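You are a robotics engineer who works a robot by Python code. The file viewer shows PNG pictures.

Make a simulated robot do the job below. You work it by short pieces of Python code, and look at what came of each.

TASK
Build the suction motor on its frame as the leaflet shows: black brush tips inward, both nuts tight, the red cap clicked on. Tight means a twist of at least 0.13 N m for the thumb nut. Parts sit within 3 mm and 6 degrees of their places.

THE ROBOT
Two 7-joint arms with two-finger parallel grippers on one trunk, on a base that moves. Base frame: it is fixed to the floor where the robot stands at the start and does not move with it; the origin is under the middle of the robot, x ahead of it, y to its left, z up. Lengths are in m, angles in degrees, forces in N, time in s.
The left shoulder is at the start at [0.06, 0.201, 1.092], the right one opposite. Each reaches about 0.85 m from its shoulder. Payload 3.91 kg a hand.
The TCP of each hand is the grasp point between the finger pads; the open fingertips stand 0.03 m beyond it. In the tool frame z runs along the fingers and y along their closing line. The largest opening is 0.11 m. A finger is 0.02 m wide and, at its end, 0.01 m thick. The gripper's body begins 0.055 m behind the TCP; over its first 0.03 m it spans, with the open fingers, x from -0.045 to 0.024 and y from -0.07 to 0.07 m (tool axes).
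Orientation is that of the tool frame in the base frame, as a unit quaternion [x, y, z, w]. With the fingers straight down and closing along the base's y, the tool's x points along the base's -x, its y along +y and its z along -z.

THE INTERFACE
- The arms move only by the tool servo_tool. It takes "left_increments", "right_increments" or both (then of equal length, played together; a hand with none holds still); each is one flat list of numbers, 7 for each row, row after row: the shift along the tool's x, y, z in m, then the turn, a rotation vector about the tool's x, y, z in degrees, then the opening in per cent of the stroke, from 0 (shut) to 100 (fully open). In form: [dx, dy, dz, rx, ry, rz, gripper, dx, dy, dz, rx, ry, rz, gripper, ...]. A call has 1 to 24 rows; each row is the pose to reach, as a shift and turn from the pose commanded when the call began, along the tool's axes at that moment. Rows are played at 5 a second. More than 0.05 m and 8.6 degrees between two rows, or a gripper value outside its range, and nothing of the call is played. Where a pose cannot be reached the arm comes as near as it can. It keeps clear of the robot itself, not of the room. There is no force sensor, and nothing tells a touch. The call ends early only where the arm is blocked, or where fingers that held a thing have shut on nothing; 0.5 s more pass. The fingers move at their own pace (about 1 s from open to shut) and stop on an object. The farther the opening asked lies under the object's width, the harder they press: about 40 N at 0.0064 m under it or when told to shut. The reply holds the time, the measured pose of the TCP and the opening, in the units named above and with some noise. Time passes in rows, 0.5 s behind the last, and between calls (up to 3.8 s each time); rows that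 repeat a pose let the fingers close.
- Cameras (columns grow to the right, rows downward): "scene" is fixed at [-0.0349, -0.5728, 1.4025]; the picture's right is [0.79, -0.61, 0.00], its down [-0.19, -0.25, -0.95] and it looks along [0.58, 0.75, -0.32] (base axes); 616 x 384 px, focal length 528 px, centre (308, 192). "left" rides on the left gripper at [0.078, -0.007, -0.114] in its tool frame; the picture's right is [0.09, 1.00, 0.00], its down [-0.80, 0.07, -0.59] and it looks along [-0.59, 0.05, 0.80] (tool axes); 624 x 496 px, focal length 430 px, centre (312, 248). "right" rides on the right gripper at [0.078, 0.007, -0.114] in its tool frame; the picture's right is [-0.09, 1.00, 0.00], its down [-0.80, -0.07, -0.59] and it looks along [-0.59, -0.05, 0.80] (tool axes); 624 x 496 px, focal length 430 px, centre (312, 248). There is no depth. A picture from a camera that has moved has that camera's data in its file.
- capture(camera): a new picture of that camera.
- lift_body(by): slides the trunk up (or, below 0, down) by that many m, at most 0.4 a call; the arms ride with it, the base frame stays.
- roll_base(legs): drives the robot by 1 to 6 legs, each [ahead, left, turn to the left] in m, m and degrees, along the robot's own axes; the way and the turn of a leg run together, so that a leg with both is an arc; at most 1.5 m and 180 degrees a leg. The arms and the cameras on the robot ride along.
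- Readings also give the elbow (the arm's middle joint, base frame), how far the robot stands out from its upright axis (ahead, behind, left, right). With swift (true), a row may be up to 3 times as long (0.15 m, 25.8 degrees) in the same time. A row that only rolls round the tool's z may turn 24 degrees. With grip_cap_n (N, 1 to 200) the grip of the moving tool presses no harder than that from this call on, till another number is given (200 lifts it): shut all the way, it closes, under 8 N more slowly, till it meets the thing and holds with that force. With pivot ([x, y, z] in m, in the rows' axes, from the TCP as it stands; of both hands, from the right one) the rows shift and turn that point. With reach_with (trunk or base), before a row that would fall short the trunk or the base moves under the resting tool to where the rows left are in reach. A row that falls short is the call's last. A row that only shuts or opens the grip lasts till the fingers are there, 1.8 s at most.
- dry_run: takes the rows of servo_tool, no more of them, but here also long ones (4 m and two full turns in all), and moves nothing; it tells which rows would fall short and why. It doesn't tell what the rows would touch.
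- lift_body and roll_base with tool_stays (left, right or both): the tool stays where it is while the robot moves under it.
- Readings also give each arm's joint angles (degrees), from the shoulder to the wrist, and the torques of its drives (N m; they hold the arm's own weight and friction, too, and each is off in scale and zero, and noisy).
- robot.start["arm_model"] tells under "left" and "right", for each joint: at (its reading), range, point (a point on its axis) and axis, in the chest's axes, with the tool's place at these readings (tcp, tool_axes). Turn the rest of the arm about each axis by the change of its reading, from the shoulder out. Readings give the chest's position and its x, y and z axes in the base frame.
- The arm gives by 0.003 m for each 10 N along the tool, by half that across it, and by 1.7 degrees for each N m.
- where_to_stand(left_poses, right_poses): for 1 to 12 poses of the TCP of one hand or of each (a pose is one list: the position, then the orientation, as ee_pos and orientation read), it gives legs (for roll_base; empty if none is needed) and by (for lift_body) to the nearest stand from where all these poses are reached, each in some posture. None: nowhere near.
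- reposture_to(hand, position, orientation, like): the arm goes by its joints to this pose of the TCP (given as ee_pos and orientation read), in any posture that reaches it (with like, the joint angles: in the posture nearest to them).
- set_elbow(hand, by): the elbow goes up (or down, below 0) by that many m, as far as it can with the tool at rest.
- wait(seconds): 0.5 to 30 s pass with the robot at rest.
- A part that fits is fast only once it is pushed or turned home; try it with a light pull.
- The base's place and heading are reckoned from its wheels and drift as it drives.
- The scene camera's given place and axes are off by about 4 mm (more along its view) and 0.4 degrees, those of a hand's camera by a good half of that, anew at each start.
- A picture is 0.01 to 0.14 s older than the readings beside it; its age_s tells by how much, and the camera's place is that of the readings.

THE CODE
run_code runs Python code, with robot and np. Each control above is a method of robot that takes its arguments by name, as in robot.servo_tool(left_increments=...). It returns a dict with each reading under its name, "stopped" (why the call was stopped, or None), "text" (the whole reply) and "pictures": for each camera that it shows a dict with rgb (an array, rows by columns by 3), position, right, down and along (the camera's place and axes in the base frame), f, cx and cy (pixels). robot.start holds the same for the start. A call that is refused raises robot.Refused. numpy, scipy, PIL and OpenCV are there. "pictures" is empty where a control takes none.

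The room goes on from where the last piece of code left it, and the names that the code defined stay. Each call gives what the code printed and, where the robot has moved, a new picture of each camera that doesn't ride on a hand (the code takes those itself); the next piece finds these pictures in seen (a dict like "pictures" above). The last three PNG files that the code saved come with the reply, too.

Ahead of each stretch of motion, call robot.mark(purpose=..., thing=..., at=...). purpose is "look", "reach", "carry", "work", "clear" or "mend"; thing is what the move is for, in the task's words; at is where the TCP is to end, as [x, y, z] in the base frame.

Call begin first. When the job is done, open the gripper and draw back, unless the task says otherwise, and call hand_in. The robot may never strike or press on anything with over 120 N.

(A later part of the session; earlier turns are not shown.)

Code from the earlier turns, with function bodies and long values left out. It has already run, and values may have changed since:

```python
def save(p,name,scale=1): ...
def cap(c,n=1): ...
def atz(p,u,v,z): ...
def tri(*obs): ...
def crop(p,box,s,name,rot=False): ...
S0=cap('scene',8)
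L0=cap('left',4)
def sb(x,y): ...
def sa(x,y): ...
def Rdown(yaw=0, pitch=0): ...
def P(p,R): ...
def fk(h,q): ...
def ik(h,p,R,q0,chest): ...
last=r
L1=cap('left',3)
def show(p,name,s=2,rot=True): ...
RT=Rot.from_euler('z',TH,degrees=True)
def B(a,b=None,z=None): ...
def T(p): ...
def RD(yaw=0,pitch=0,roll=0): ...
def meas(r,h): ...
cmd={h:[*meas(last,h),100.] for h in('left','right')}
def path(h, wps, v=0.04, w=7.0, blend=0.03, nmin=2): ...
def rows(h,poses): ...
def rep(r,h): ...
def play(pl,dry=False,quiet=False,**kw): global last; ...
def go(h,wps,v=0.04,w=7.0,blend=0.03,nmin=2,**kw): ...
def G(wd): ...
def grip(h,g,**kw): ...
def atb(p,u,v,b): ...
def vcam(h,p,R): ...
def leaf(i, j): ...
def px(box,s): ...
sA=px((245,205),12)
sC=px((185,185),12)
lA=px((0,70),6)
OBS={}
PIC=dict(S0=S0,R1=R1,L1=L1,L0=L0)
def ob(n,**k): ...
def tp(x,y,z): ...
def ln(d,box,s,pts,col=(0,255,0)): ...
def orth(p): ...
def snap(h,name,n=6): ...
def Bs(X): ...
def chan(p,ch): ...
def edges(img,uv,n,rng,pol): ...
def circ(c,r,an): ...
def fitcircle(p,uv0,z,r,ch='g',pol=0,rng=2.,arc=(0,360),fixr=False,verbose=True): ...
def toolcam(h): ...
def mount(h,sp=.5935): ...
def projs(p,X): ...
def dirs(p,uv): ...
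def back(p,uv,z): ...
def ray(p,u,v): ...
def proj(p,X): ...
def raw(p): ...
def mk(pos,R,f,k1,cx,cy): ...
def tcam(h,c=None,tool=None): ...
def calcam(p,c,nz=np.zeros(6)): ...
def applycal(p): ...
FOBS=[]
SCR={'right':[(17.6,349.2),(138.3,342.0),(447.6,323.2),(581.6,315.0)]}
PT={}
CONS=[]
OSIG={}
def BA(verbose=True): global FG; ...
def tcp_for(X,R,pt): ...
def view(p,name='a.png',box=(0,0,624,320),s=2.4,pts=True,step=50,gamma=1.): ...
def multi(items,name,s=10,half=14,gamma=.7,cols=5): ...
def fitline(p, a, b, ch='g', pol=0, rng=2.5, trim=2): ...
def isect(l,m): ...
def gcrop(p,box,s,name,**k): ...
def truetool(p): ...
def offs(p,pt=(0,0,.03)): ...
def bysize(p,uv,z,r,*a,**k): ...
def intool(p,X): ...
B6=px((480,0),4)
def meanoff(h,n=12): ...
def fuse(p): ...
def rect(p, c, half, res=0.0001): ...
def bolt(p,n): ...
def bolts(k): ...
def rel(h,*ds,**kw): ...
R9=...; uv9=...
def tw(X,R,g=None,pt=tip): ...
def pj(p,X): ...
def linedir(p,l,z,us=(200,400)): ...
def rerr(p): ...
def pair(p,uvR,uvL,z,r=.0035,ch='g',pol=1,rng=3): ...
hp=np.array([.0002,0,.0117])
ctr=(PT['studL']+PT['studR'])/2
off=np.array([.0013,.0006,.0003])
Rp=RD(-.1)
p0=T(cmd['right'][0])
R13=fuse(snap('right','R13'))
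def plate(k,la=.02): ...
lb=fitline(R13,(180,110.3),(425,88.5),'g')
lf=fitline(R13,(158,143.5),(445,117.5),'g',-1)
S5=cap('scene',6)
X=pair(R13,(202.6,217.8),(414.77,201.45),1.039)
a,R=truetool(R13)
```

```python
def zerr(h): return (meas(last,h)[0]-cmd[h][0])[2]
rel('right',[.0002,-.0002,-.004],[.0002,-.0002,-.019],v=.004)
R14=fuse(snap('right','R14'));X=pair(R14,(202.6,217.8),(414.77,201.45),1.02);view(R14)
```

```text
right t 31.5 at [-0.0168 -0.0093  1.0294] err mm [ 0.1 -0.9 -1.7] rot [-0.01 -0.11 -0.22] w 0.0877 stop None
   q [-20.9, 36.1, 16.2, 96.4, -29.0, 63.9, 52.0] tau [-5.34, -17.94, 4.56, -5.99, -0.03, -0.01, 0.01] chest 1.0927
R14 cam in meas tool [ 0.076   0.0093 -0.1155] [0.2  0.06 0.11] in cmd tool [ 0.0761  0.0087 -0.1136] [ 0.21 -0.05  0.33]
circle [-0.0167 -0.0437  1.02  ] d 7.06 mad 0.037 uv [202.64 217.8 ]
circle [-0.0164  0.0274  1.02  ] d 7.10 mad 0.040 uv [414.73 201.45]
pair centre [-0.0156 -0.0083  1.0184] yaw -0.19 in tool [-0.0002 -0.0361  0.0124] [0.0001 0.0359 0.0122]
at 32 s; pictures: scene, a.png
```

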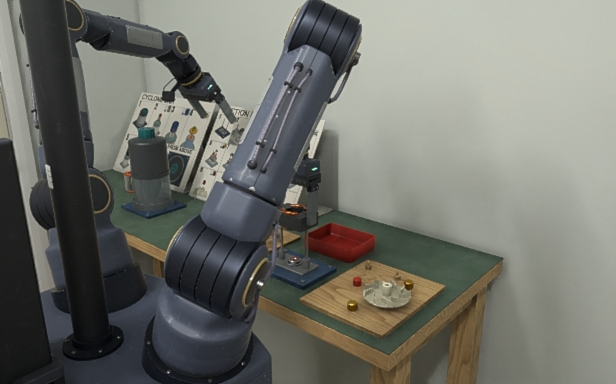

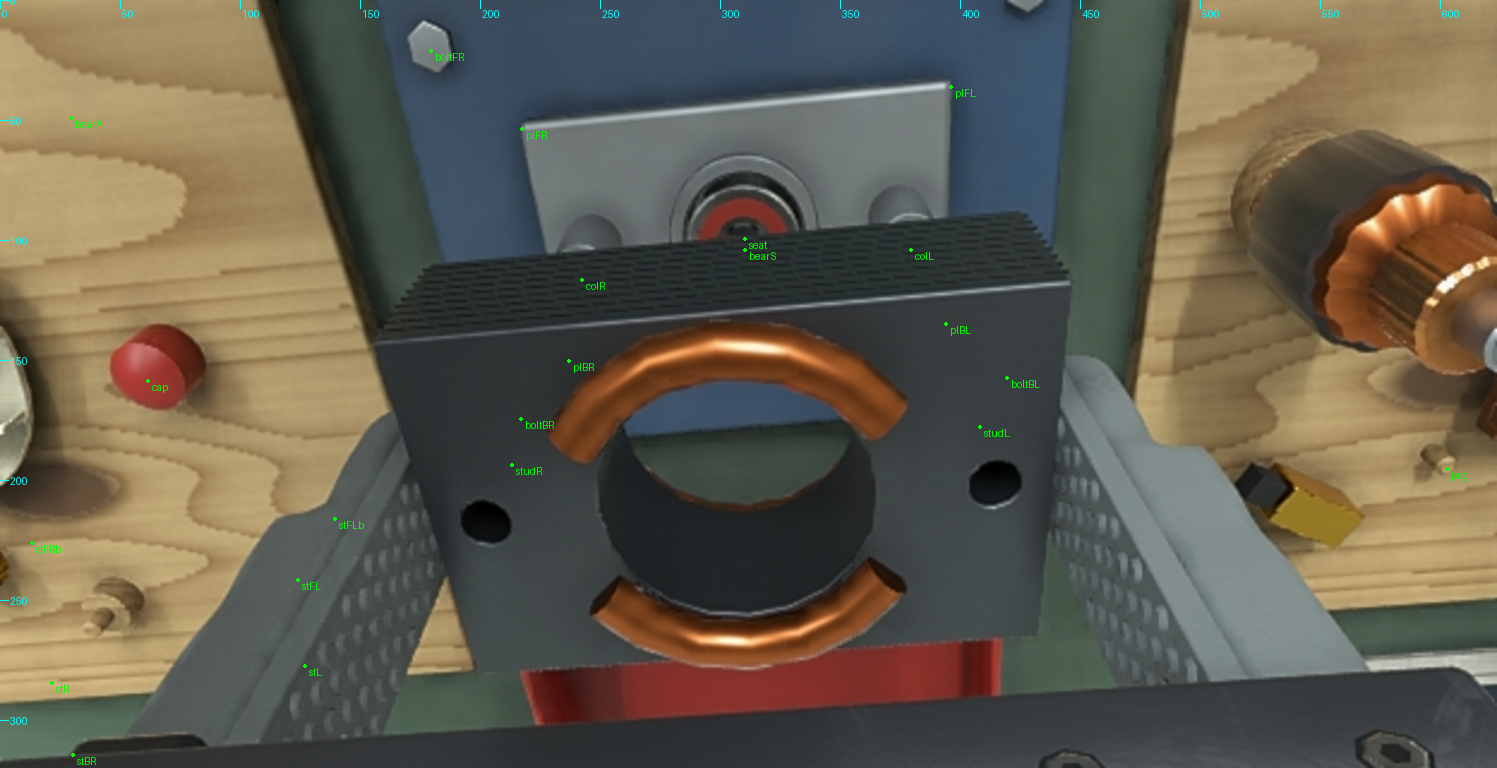

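```python
rel('right',[0,0,-.062],[0,0,-.0705],v=[.008,.004])
R15=fuse(snap('right','R15'));view(R15)
S6=cap('scene',6);gcrop(S6,(245,205,345,295),10,'b.png',gamma=.7)
```

```text
right t 34.0 at [-0.0167 -0.0092  0.9626] err mm [ 0.2 -0.7  2. ] rot [-0.13 -0.1   0.14] w 0.0877 stop None
   q [-20.4, 42.5, 12.8, 100.6, -32.9, 53.3, 54.4] tau [-5.82, -18.28, 4.37, -5.03, 0.02, 0.21, -0.02] chest 1.0928
R15 cam in meas tool [ 0.0761  0.0089 -0.1121] [ 0.01 -0.03 -0.05] in cmd tool [ 0.0761  0.0082 -0.1139] [ 0.13 -0.13 -0.18]
at 34 s; pictures: scene, a.png, b.png
```

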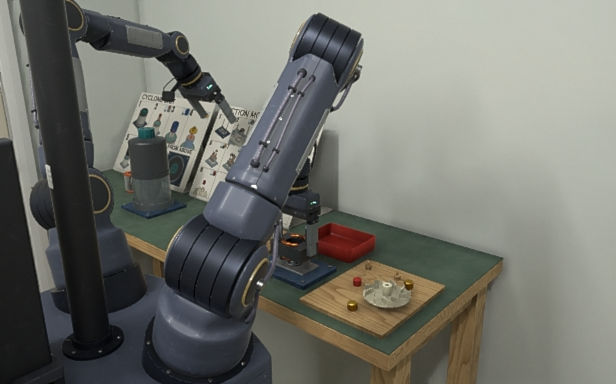

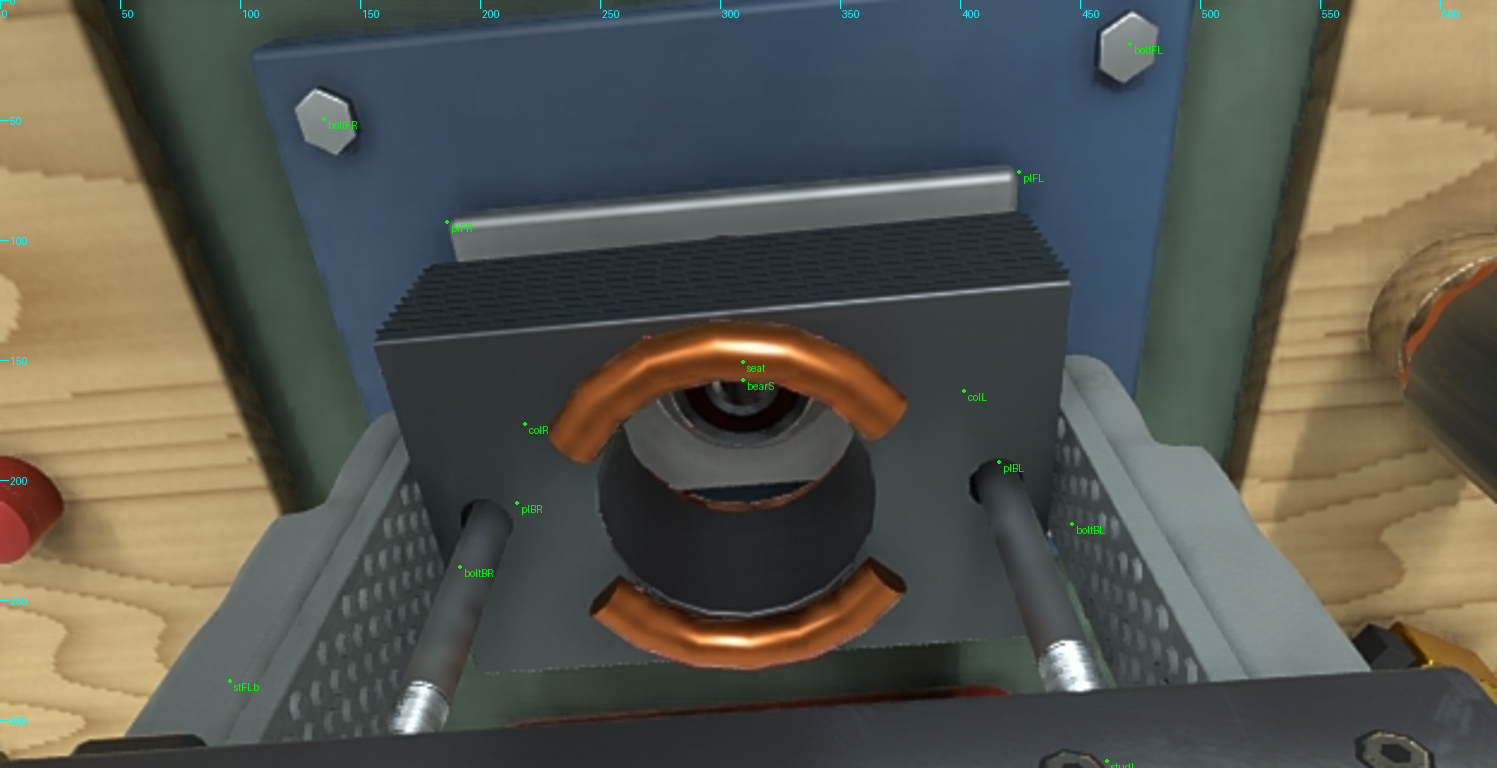

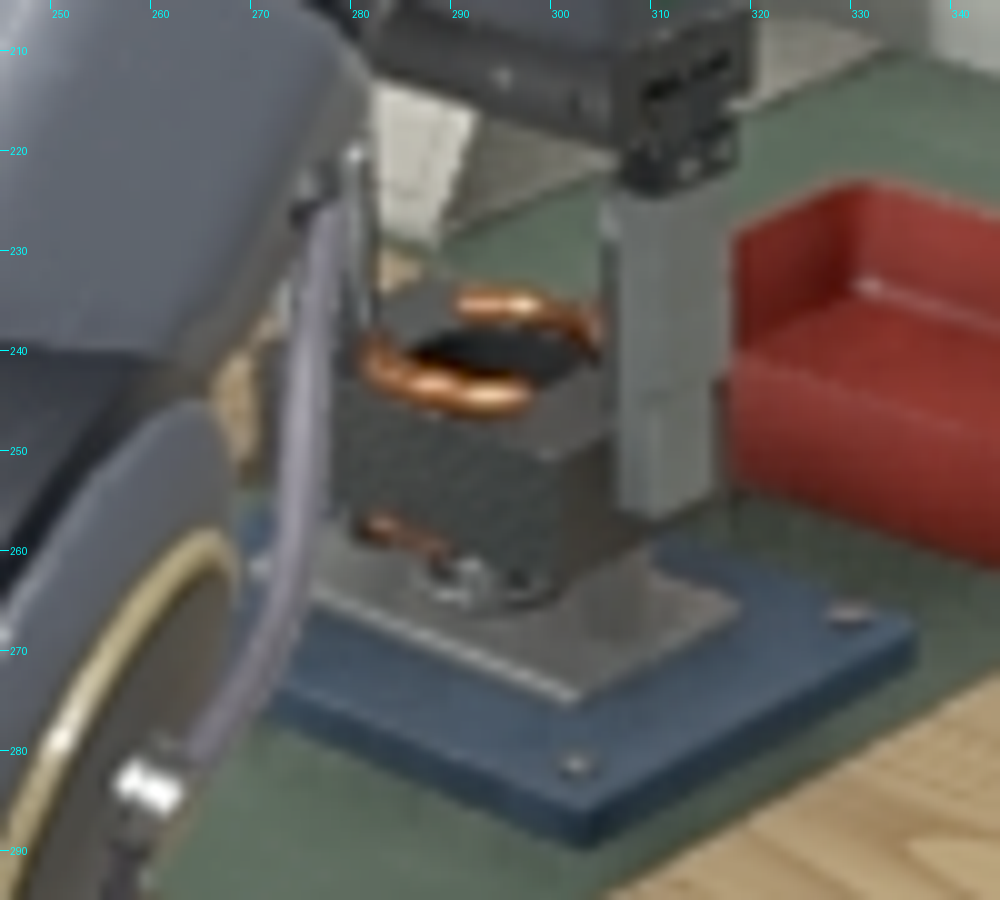

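```python
ob('rotSh',S0=sC(820,340),R6=B6(487,484),R13=(602,126.3));ob('rotCom',S0=sC(820,398),R6=B6(422,492),R13=(590.5,116))
for n in('rotSh','rotCom'):
    x,e=tri(*[(PIC[k],*uv) for k,uv in OBS[n].items()]);print(n,T(x),e)
rc=T(x)
def zon(p,uv,ab):
    o,d=ray(p,*uv);o=T(o);d=RT.inv().apply(d);t=(np.array(ab[:2])-o[:2])@d[:2]/(d[:2]@d[:2]);return o+d*t
print('top',zon(S0,sC(808,77),rc),'core top',zon(S0,sC(826,535),rc),'core bot',zon(S0,sC(833,670),rc),'ring bot',zon(S0,sC(838,772),rc))
OSIG.update(rotSh=.8,rotCom=.8)
def chest(): return np.array(last['chest position']),np.array(last['chest axes']).T
def chk(h,pl,every=4):
    q=np.array(last[h+'_joint angles'])
    for i,(p,R,g) in enumerate(pl):
        q,e,el=ik(h,p,R,q,chest())
        if i%every==0 or i==len(pl)-1: print(i,T(p),q.round(0),round(e,2),T(el).round(2))
p0=T(cmd['right'][0])
plR=path('right',[(p0+[0,0,.1],None,None),([-.03,-.10,1.09],RD(25,10),None),([-.05,-.18,1.06],RD(75,45),100)],v=[.03,.04,.04])
chk('right',plR)
vc=tcam('right',tool=plR[-1][:2]);print(T(vc['position']),[pj(vc,[-.016,-.0076,z]).round() for z in(.9,.95,1.0,1.05)])
```

```text
rotSh [-0.0106  0.1213  0.981 ] [0.0003, 0.0001, 0.0002]
rotCom [-0.011   0.1218  0.9692] [0.0003, 0.0003, 0.0006]
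top [-0.0106  0.1214  1.0334] core top [-0.0106  0.1215  0.9411] core bot [-0.0104  0.1213  0.913 ] ring bot [-0.0103  0.1212  0.8915]
0 [-0.0169 -0.0084  0.9754] [-21.  41.  13. 100. -32.  55.  54.] 0.0 [-0.17 -0.21  1.36]
4 [-0.0207 -0.0348  1.069 ] [-18.  29.  18.  99. -29.  66.  42.] 0.0 [-0.22 -0.25  1.39]
8 [-0.0316 -0.1042  1.0849] [ -4.  13.  21. 112. -24.  52.   5.] 0.0 [-0.3  -0.31  1.4 ]
12 [-0.042  -0.1479  1.072 ] [ 17.   5.  21. 120.   8.  40. -58.] 0.0 [-0.35 -0.32  1.41]
16 [-0.05 -0.18  1.06] [  32.    9.   19.  119.   30.   51. -108.] 0.0 [-0.33 -0.34  1.4 ]
[-0.0918 -0.3058  1.0862] [array([326.,  69.]), array([330., 130.]), array([335., 194.]), array([340., 261.])]
at 34 s; pictures: none, as the robot has not moved
```

```python
robot.mark(purpose='clear',thing='stator',at=B(-.03,-.19,1.06).tolist())
grip('right',G(.102))
R16=fuse(snap('right','R16'))
p0=T(cmd['right'][0])
plR=path('right',[(p0+[0,0,.105],None,None),([-.025,-.11,1.09],RD(25,10),None),([-.03,-.19,1.06],RD(82,45),100)],v=[.025,.04,.04],w=6.5)
plL=path('left',[([0,.15,1.125],RD(0,3),G(.045)),([-.0107,.1214,1.08],RD(0,0),G(.04))],v=[.02,.016],w=3)
print(len(plR),len(plL))
robot.mark(purpose='reach',thing='rotor',at=B(-.0107,.1214,1.02).tolist())
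play({'right':plR,'left':plL})
R17=fuse(snap('right','R17'));L3=fuse(snap('left','L3'));view(L3);view(R17,'b.png');view(R16,'c.png')
```

```text
right t 34.7 at [-0.0168 -0.0086  0.9593] err mm [ 0.1 -0.2 -1.3] rot [-0.23  0.02  0.14] w 0.1016 stop None
   q [-20.4, 42.7, 12.7, 100.6, -33.0, 53.3, 54.4] tau [-4.83, -16.11, 3.75, -4.6, 0.01, 0.02, -0.03] chest 1.0928
R16 cam in meas tool [ 0.0766  0.0076 -0.1149] [-0.05  0.06  0.02] in cmd tool [ 0.0765  0.0077 -0.1136] [ 0.18  0.09 -0.12]
20 19
right t 40.0 at [-0.0288 -0.1909  1.0599] err mm [ 1.2 -0.9 -0.1] rot [ 0.14 -0.11 -0.15] w 0.1077 stop None
   q [38.1, 15.4, 27.6, 110.6, 22.2, 56.5, -106.9] tau [-3.4, -13.04, 4.33, -4.36, 0.7, 0.17, -0.01] chest 1.0917
left t 40.0 at [-0.0106  0.1199  1.0801] err mm [ 0.1 -1.5  0.1] rot [-0.09  0.24  0.15] w 0.0392 stop None
   q [-16.1, 21.8, 6.3, 99.0, -22.4, 68.8, 32.4] tau [-3.81, -8.86, 2.39, -5.4, 0.14, -0.04, 0.09] chest 1.0917
R17 cam in meas tool [ 0.0775  0.0069 -0.1121] [ 0.08 -0.02  0.15] in cmd tool [ 0.0784  0.0059 -0.1123] [ 0.25 -0.17  0.19]
L3 cam in meas tool [ 0.0772 -0.0075 -0.1139] [-0.18 -0.24 -0.07] in cmd tool [ 0.0766 -0.009  -0.1143] [-0.09  0.   -0.22]
at 40 s; pictures: scene, a.png, b.png, c.png
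```

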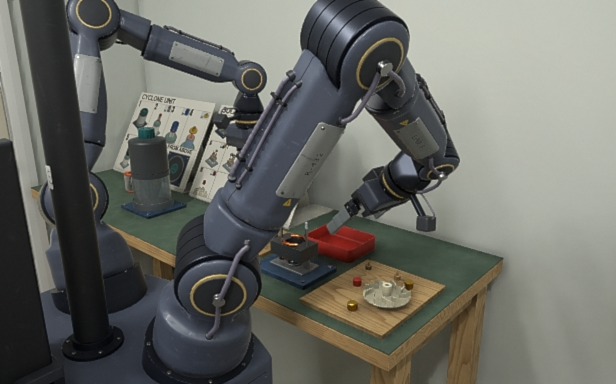

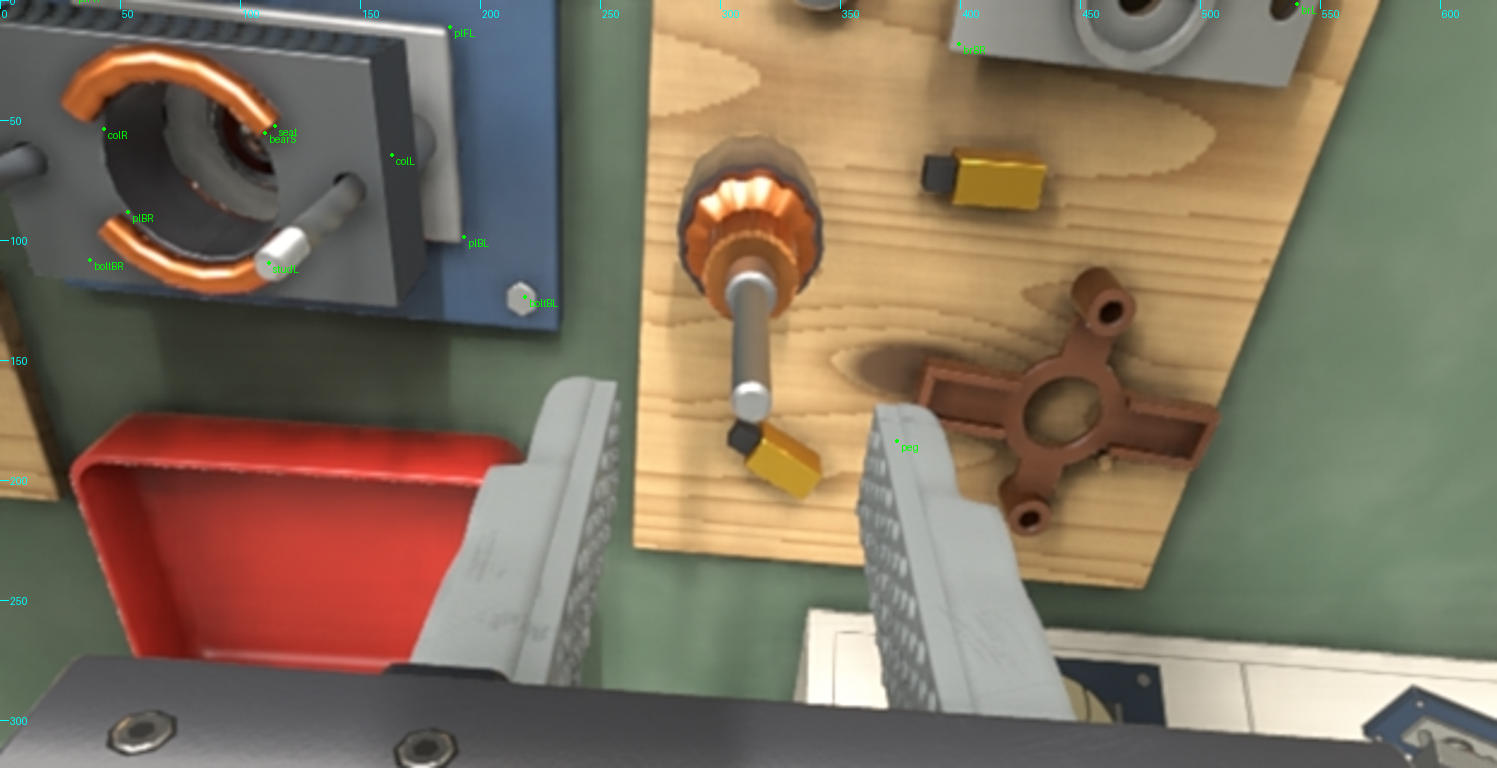

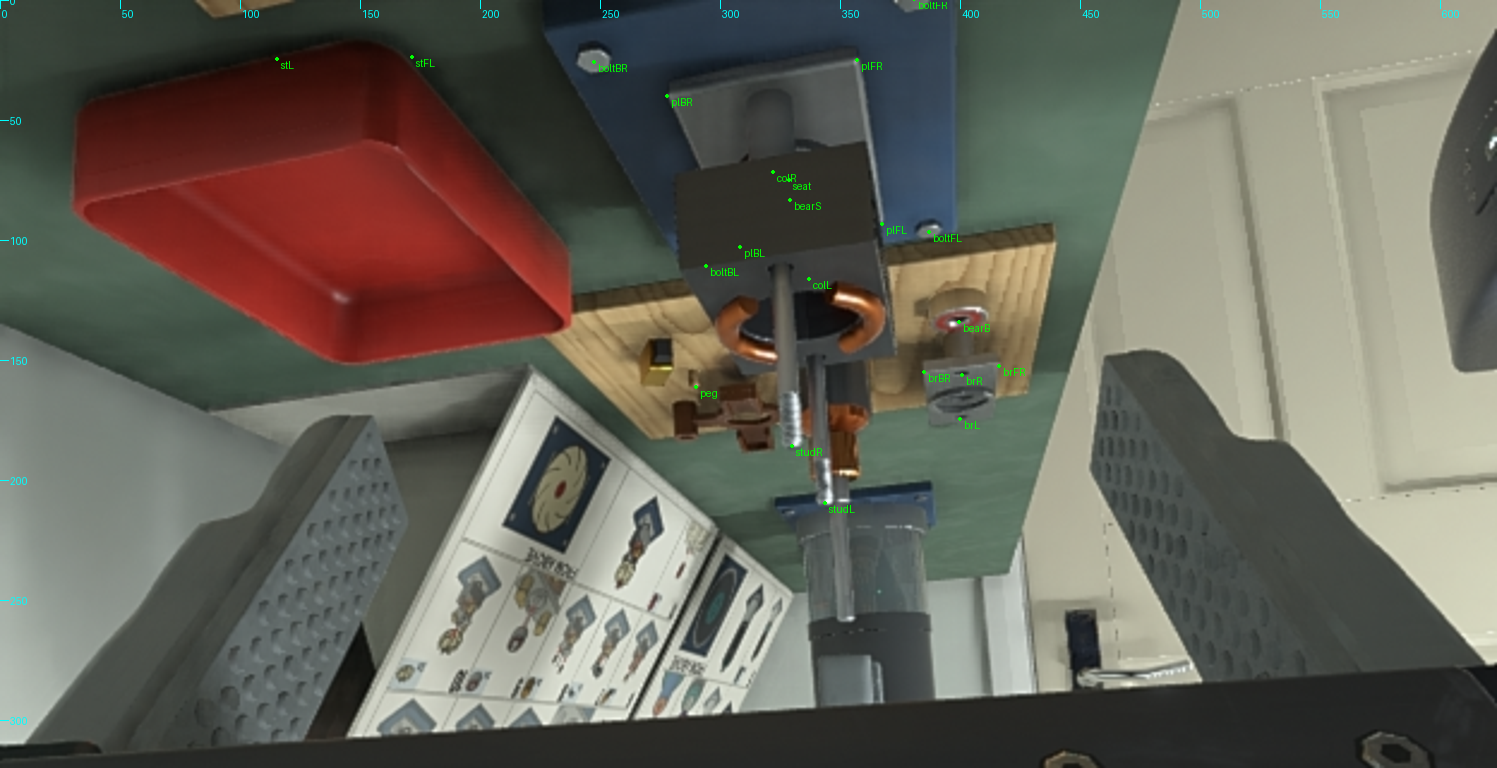

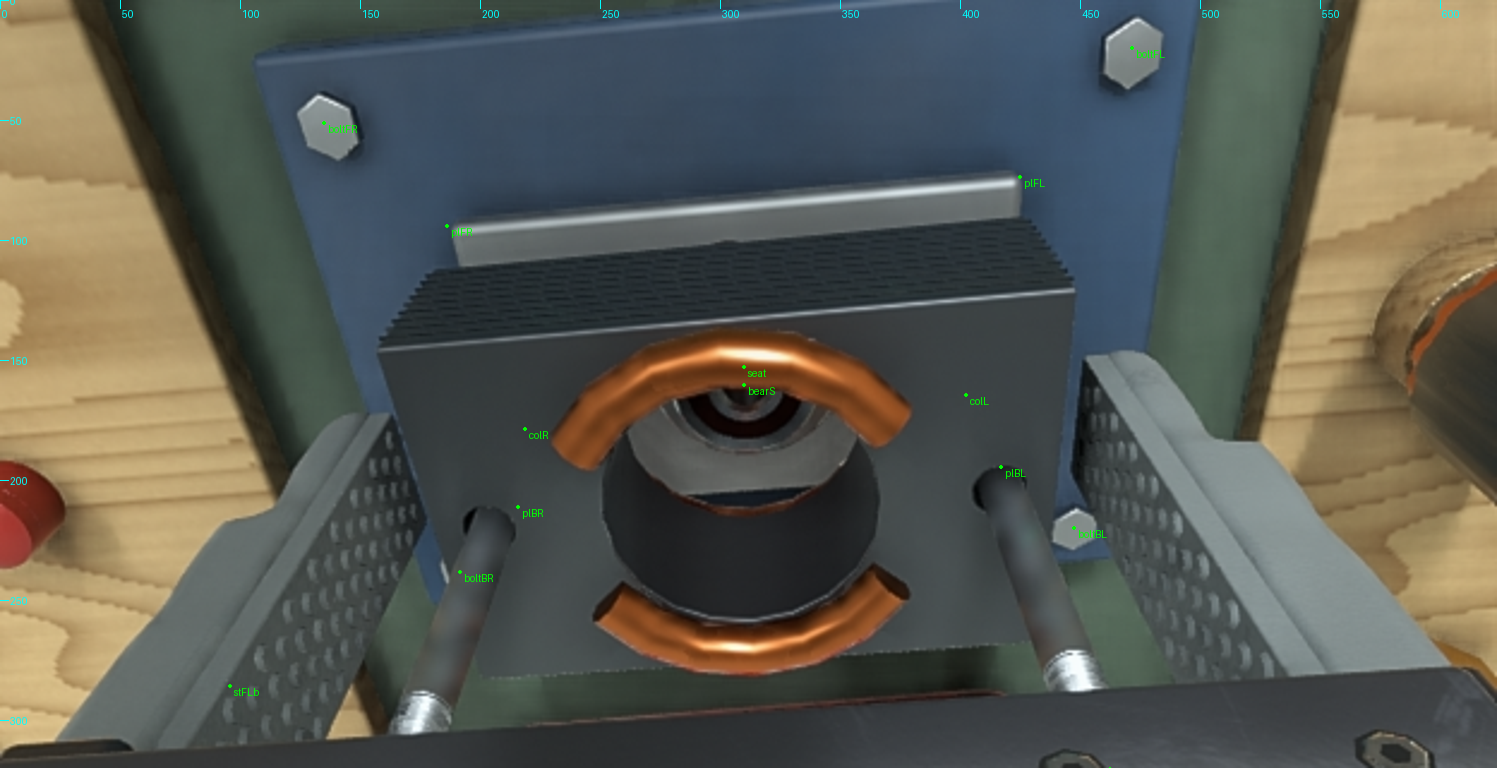

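```python
gcrop(L3,(0,0,250,140),6,'a.png')
gcrop(L3,(225,0,545,250),4.8,'b.png')
gcrop(R17,(225,0,450,280),4.4,'c.png',gamma=.7)
```

```text
at 40 s; pictures: a.png, b.png, c.png
```

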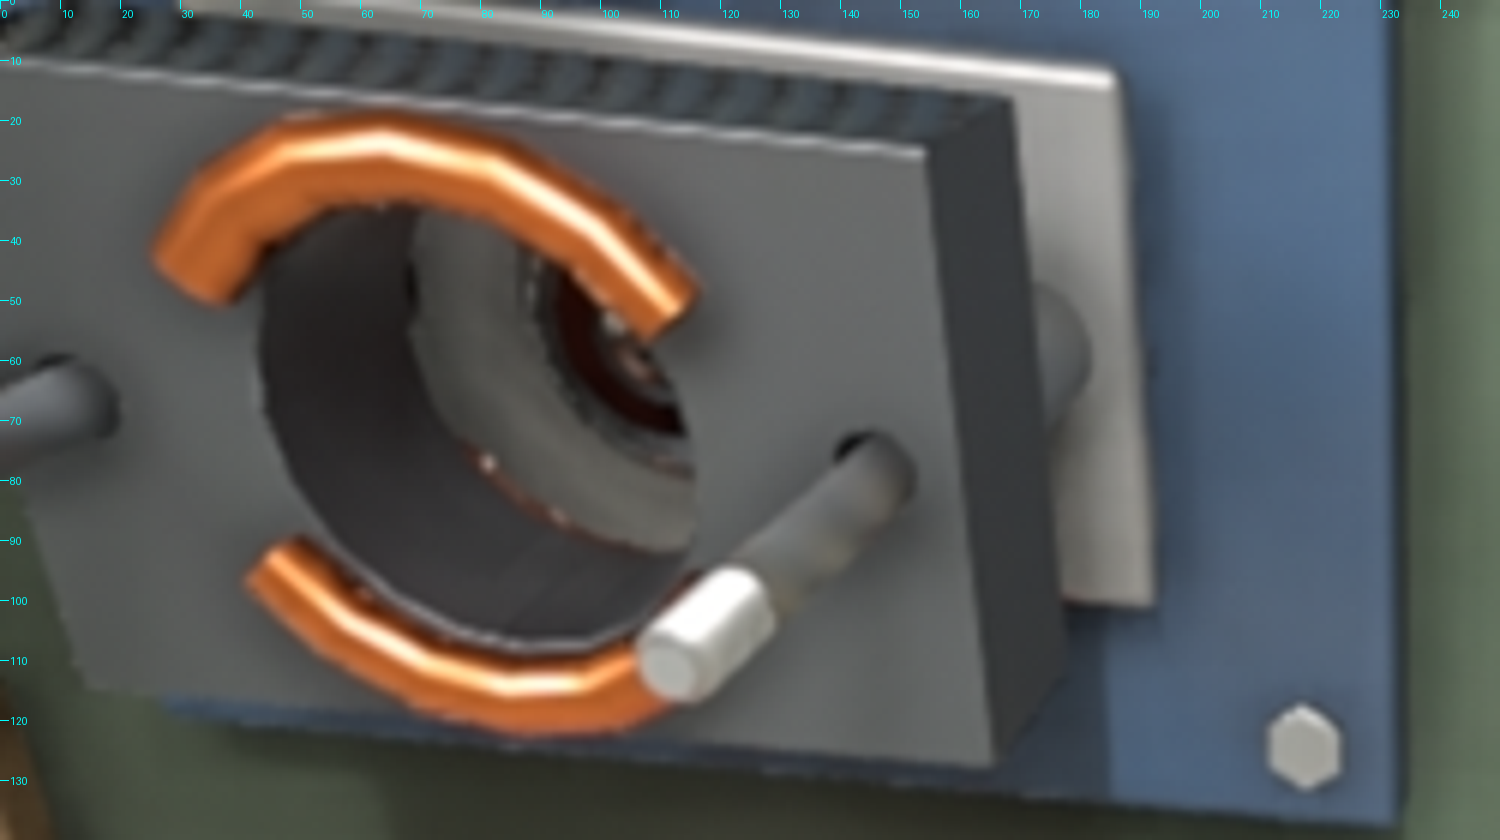

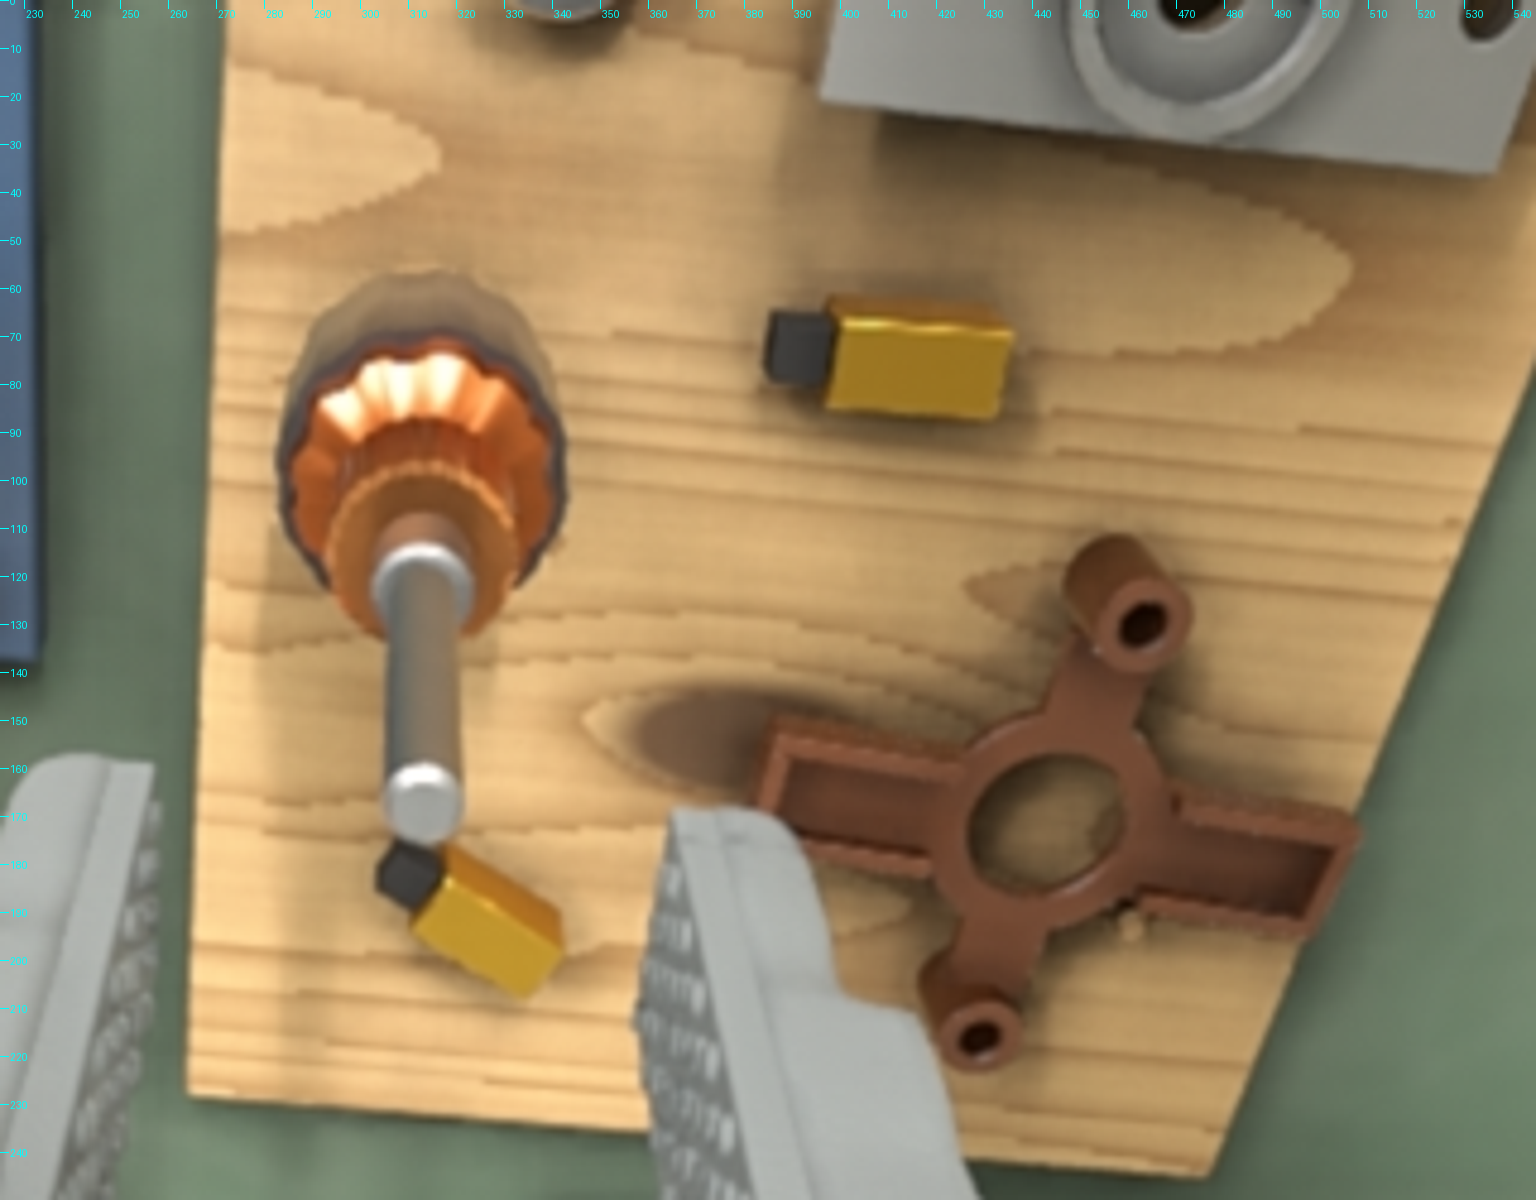

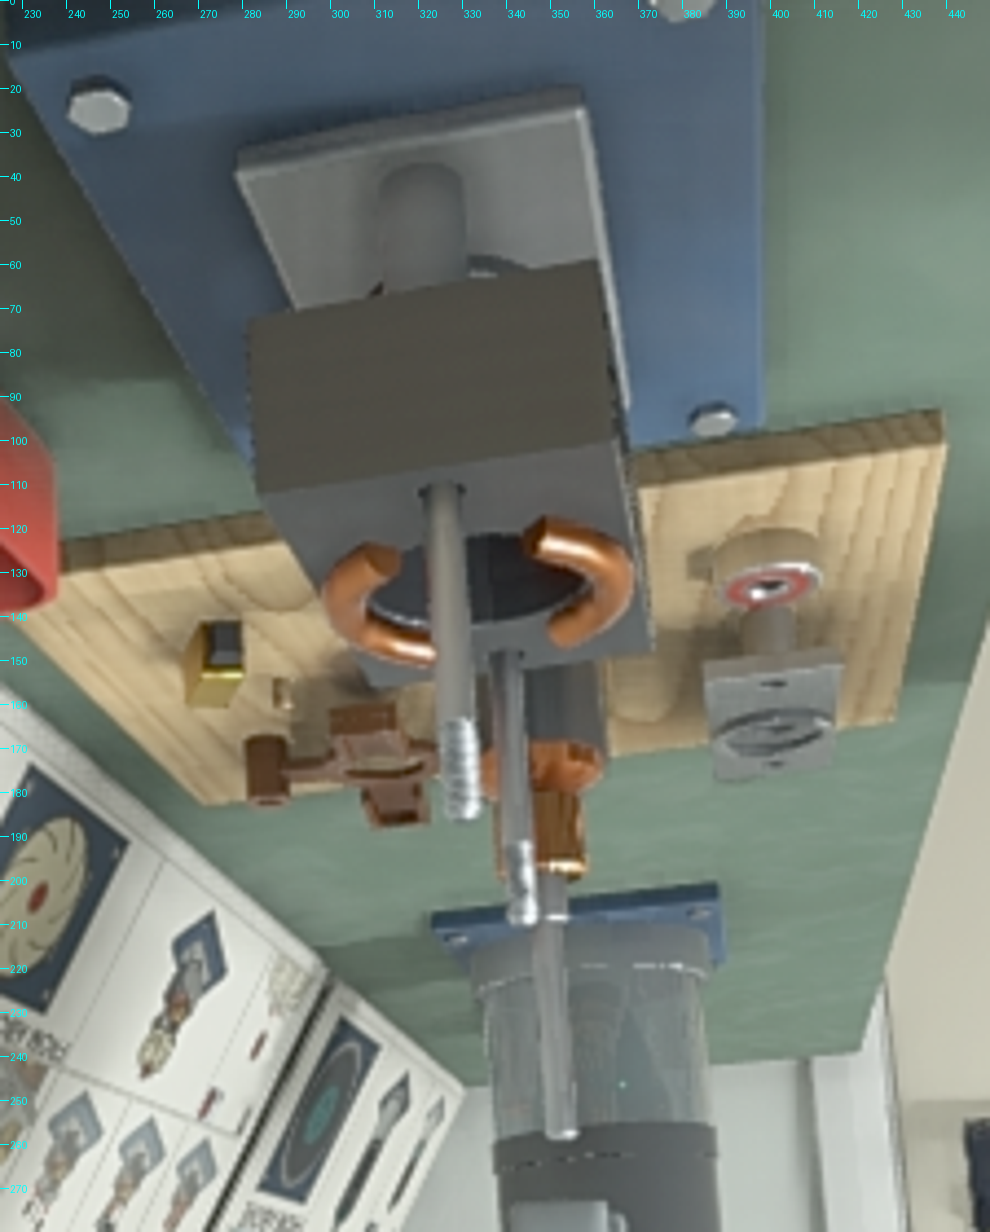

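```python
its=[(L1,(161.3,151.6),'f'),(L1,(166.7,197),'f'),(L1,(456.5,176),'f'),(L0,(444,218),'f'),(L3,(257,159.5),'f'),(L3,(364.3,168.5),'f'),
(L1,(59.2,304.7),'s'),(L1,(177.6,312.3),'s'),(L1,(452,330.3),'s'),(L1,(559.6,337.2),'s')]
multi(its,'a.png',half=16,s=9)
```

```text
at 40 s; pictures: a.png
```

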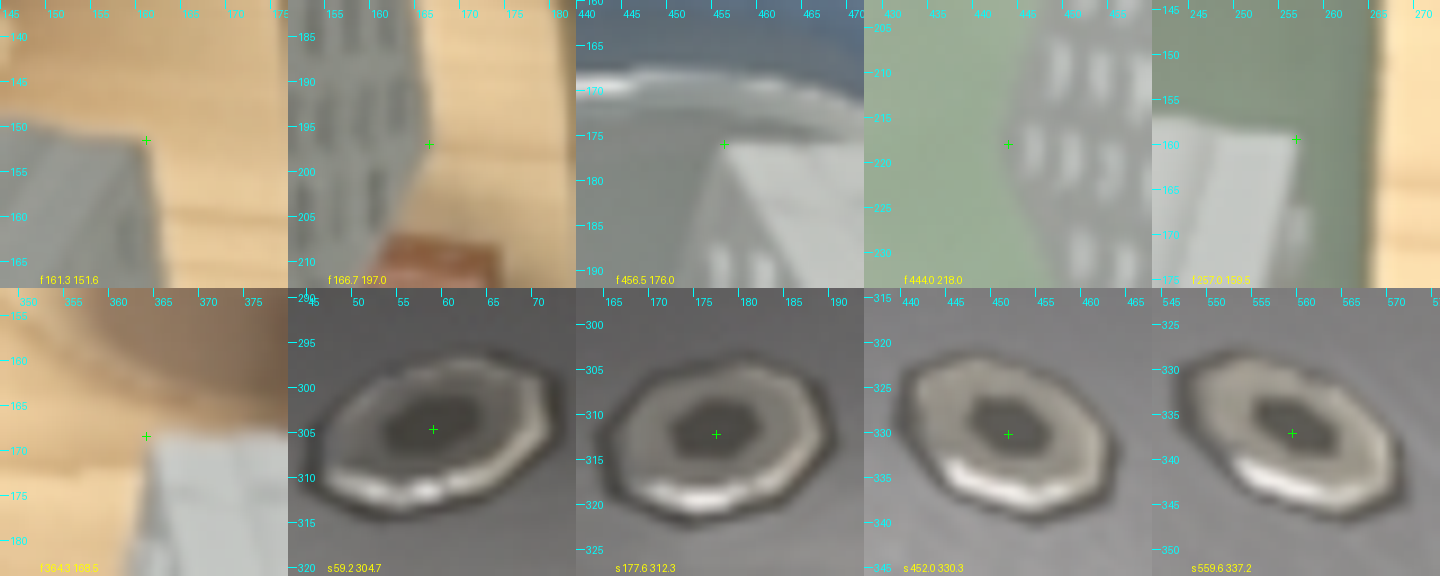

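```python
FOBS.append(('left',.1098,[(.01,-1,161.3,151.3),(-.01,-1,166.9,197.3),(.01,1,456.5,176.0),(-.01,1,443.6,219)]))
FOBS.append(('left',.0392,[(.01,-1,257.2,159.0),(.01,1,364.5,168.5)]))
SCR['left']=[(59.1,304.6),(177.6,311.9),(452.1,329.7),(559.9,336.6)]
A3=px((0,0),6);B3=px((225,0),4.8);C17=px((225,0),4.4)
ob('boltBL',L3=bolt(L3,'boltBL')[0]);ob('plFL',L3=A3(1122,69));ob('plBL',L3=A3(1153,608));ob('studL',L3=A3(670,671))
ob('brBR',L3=B3(820,101));ob('brBL',L3=B3(1498,174),L1=lA(860,366),R17=C17(713,784))
ob('rotTop',L3=B3(423,807),R17=C17(563,1135),S0=sC(808,77));ob('rotSh',L3=B3(422,594));ob('rotCom',L3=B3(422,560))
ob('hoF',L3=fitcircle(L3,B3(1141,625),.912,.0035,'r',1)[0],S0=sC(545,518));ob('hoB',L3=fitcircle(L3,B3(979,1039),.912,.0035,'r',1)[0],R17=C17(268,800))
ob('lbBR',L3=B3(186,1097),S0=sA(669,377));ob('lbBL',L3=B3(1209,1180),R17=C17(204,806),L1=(189,259))
ob('lbFR',R17=C17(946,440),S0=sb(299,443));ob('lbFL',R17=C17(896,720),L1=(170,65),S0=sb(41,324))
# brush top corners: tip side front, tip side back, rear back, rear front
for n,uv in dict(b1TF=(838,317),b1TB=(825,409),b1RB=(997,422),b1RF=(1017,329),b2TF=(451,873),b2TB=(413,927),b2RB=(528,999),b2RF=(568,948)).items(): ob(n,L3=B3(*uv));OSIG[n]=.6
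ob('b1TF',L1=lA(419,460));ob('b1TB',L1=lA(436,530));ob('b1RB',L1=lA(578,538));ob('b1RF',L1=lA(563,472))
ob('b2TF',R6=B6(240,998),R17=C17(243,673));ob('b2TB',R6=B6(204,1058),R17=C17(199,679));ob('b2RB',R6=B6(334,1120),R17=C17(188,708));ob('b2RF',R6=B6(371,1062),R17=C17(231,702))
ob('boltBR',R17=C17(99,110));ob('boltFL',R17=C17(713,423));ob('plFR',R17=C17(585,107));ob('plBR',R17=C17(235,174));ob('studR',R17=C17(463,815));ob('studL',R17=C17(523,921))
ob('bearB',R17=C17(770,586));ob('brR',R17=C17(773,684));ob('brL',R17=C17(770,763));ob('peg',R17=C17(283,705))
OSIG.update(lbBR=.5,lbBL=.5,lbFR=.5,lbFL=.5,brBL=.5,rotTop=.5,hoF=.4,hoB=.4)
CONS.append(lambda P:[(P[a][2]-P[b][2])/2e-4 for a,b in [('hoF','hoB'),('brBL','brBR'),('lbBR','lbBL'),('lbBR','lbFR'),('lbFL','lbFR')]+[('b1TF',k) for k in('b1TB','b1RB','b1RF','b2TF','b2TB','b2RB','b2RF')]])
CONS.append(lambda P:(np.linalg.norm(P['hoF']-P['hoB'])-.072)/2e-4)
BA()
print(offs(L3),rerr(L3))
```

```text
circle [0.0108 0.2256 0.912 ] d 6.59 mad 0.076 uv [463.15 130.26]
circle [0.081  0.2198 0.912 ] d 6.44 mad 0.081 uv [429.17 216.37]
left [ 1.895  1.041 -4.703  0.099 -0.055 -0.068 -0.197 -0.004] +- [0.4  0.17 0.71 0.06 0.09 0.07 0.36 0.  ]
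right [-3.241  0.983  2.35  -0.092  0.066 -0.059 -0.166 -0.001] +- [0.34 0.16 0.65 0.04 0.06 0.06 0.23 0.  ]
scene [-1.178  5.04   1.275  0.156  0.19  -0.155  0.048 -0.02 ] +- [4.74 5.77 4.58 0.13 0.18 0.14 0.66 0.03]
fg [ 0.93  0.17  0.3  -0.4  -0.08 -0.85 -0.12] {'prior': 0.62, 'L1': 0.36, 'L3': 0.71, 'R1': 0.63, 'R10': 0.35, 'R11': 0.37, 'R13': 0.57, 'R17': 0.95, 'R2': 0.34, 'R3': 0.25, 'R4': 0.16, 'R5': 0.17, 'R6': 0.64, 'R7': 0.41, 'R9': 0.25, 'S0': 0.57, 'f0': 0.28, 'f1': 0.72, 'f2': 0.37, 'f3': 0.42, 'f4': 0.73, 'sright': 0.16, 'sleft': 0.25, 'cons': 0.19}
  outliers L3 [('plFL', [-0.7, 1.5])]
  outliers R1 [('seat', [-0.3, 1.1])]
  outliers R17 [('b2TB', [1.3, -1.6])]
  nz L1 [-0.41 -0.15 -0.07  0.    0.01 -0.05]
  nz L3 [-0.42  0.32 -0.77  0.03 -0.05  0.  ]
  nz R1 [ 0.08 -0.27  0.12 -0.07  0.01 -0.01]
  nz R10 [-0.23 -0.18 -0.2  -0.01 -0.01  0.03]
  nz R11 [ 0.03 -0.09  0.8   0.02  0.01 -0.03]
  nz R13 [ 0.01 -0.24  0.92  0.01  0.02  0.03]
  nz R17 [ 0.28 -0.02  0.11  0.01  0.01  0.01]
  nz R2 [-0.31  1.07 -0.71 -0.   -0.    0.  ]
  nz R3 [ 0.42  0.16 -0.04 -0.   -0.    0.  ]
  nz R4 [ 0.25 -0.15 -0.25 -0.   -0.   -0.  ]
  nz R5 [-0.15 -0.12 -0.24 -0.   -0.   -0.  ]
  nz R6 [ 0.73  0.07  0.54  0.06 -0.02 -0.3 ]
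  nz R7 [-0.44 -0.12 -0.41 -0.06  0.01  0.04]
  nz R9 [ 0.23 -0.02  0.31 -0.02  0.04  0.03]
boltFR [-0.06   -0.0713  0.8945] [0.3 0.3 0.6]
boltBR [ 0.028  -0.0717  0.8945] [0.4 0.4 0.6]
boltBL [0.0281 0.0561 0.8945] [0.4 0.4 0.6]
boltFL [-0.0598  0.0563  0.8945] [0.3 0.3 0.6]
plFR [-0.0432 -0.0549  0.897 ] [0.3 0.3 0.6]
plFL [-0.0429  0.0399  0.897 ] [0.3 0.3 0.6]
plBR [ 0.0117 -0.055   0.897 ] [0.4 0.6 0.6]
plBL [0.0113 0.0398 0.897 ] [0.5 0.4 0.6]
seat [-0.0157 -0.0076  0.9013] [0.3 0.3 1.1]
studR [-0.0158 -0.0436  1.002 ] [0.3 0.3 0.6]
studL [-0.0156  0.0283  1.002 ] [0.3 0.3 0.6]
colR [-0.0158 -0.0436  0.9192] [0.3 0.3 0.9]
colL [-0.0156  0.0284  0.9192] [0.3 0.3 0.9]
bearA [-0.0551 -0.1516  0.8999] [0.3 0.3 0.7]
nut1 [-0.0768 -0.2088  0.9037] [0.4 0.5 0.8]
nut2 [ 0.0614 -0.2457  0.9037] [0.5 0.4 0.8]
cap [ 0.0049 -0.1603  0.9024] [0.5 0.5 1.1]
fan [-0.0067 -0.2375  0.9221] [0.6 0.5 1.1]
stR [ 0.0786 -0.2087  0.9286] [0.4 0.3 0.7]
stL [ 0.0789 -0.1368  0.9286] [0.4 0.3 0.7]
stFR [ 0.0506 -0.2163  0.9287] [0.5 0.4 0.8]
stFRb [ 0.0505 -0.2161  0.9001] [0.8 0.7 1.2]
stFL [ 0.051  -0.1289  0.9283] [0.4 0.3 0.7]
stFLb [ 0.0511 -0.1287  0.8992] [0.5 0.4 1. ]
stBR [ 0.1063 -0.2167  0.9282] [0.9 0.6 1.3]
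bearB [-0.07    0.1339  0.8999] [0.4 0.4 0.7]
brR [-0.0702  0.1761  0.9094] [0.5 0.5 0.7]
brL [-0.0695  0.248   0.9094] [0.5 0.5 0.7]
brFR [-0.088   0.1692  0.9103] [0.9 1.  1.6]
brBR [-0.0522  0.1683  0.9095] [0.4 0.5 0.8]
rbFL [-0.1105 -0.1075  0.8893] [0.4 0.3 0.9]
rbBR [ 0.1177 -0.2974  0.8901] [0.9 0.7 1.3]
bearA2 [-0.0835 -0.1422  0.8999] [0.3 0.3 0.7]
bearS [-0.0155 -0.0077  0.908 ] [0.3 0.3 1.2]
peg [0.064  0.1754 0.8977] [0.4 0.7 0.9]
rotSh [-0.0104  0.1219  0.9798] [0.4 0.5 0.9]
rotCom [-0.0107  0.1221  0.9683] [0.4 0.5 1. ]
brBL [-0.0521  0.2564  0.9095] [0.5 0.6 0.8]
rotTop [-0.0104  0.122   1.0322] [0.4 0.4 0.8]
hoF [0.0106 0.2294 0.9088] [0.5 0.7 0.9]
hoB [0.0823 0.2237 0.9088] [0.5 0.7 0.9]
lbBR [0.1196 0.0917 0.8888] [0.8 0.6 0.8]
lbBL [0.1203 0.2818 0.8889] [0.7 0.8 0.8]
lbFR [-0.1102  0.0926  0.8888] [0.7 1.3 0.8]
lbFL [-0.1103  0.2824  0.8888] [0.6 0.7 0.8]
b1TF [-0.026   0.1774  0.9039] [0.5 0.6 0.8]
b1TB [-0.0138  0.1779  0.9039] [0.5 0.6 0.8]
b1RB [-0.0144  0.2021  0.9039] [0.5 0.6 0.8]
b1RF [-0.0266  0.2018  0.9039] [0.5 0.6 0.8]
b2TF [0.0632 0.1335 0.9038] [0.5 0.5 0.8]
b2TB [0.073  0.1282 0.9039] [0.5 0.6 0.8]
b2RB [0.0846 0.1489 0.9039] [0.5 0.6 0.8]
b2RF [0.0747 0.1543 0.9038] [0.6 0.6 0.8]
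[ 0.     -0.0009 -0.0006] [0.0677 0.0704 0.2483]
at 40 s; pictures: none, as the robot has not moved
```

```python
del OBS['b2TB']['R17'];del OBS['plFL']['L3']
off=offs(L3);rc=PT['rotTop'].copy()
go('left',[tw(np.r_[rc[:2],.989]-off,RD(0),G(.026))],v=.018)
L4=fuse(snap('left','L4'));view(L4)
R18=fuse(snap('right','R18'));R18['tool']=R17['tool'];R18['nz']=R17['nz'];applycal(R18);gcrop(R18,(270,110,430,300),6,'b.png',gamma=.7)
```

```text
left t 41.8 at [-0.0115  0.121   1.02  ] err mm [-1.1 -2.   0.4] rot [-0.23  0.02  0.15] w 0.0253 stop None
   q [-14.5, 26.4, 4.6, 104.6, -24.7, 58.3, 33.6] tau [-4.28, -9.27, 2.29, -4.92, 0.16, -0.02, 0.08] chest 1.0917
L4 cam in meas tool [ 0.0753 -0.0066 -0.1136] [-0.01 -0.06 -0.02] in cmd tool [ 0.0764 -0.0083 -0.1141] [ 0.22 -0.03 -0.18]
R18 cam in meas tool [ 0.0776  0.007  -0.1121] [ 0.1  -0.01  0.14] in cmd tool [ 0.0785  0.0058 -0.1124] [ 0.27 -0.16  0.19]
at 42 s; pictures: scene, a.png, b.png
```

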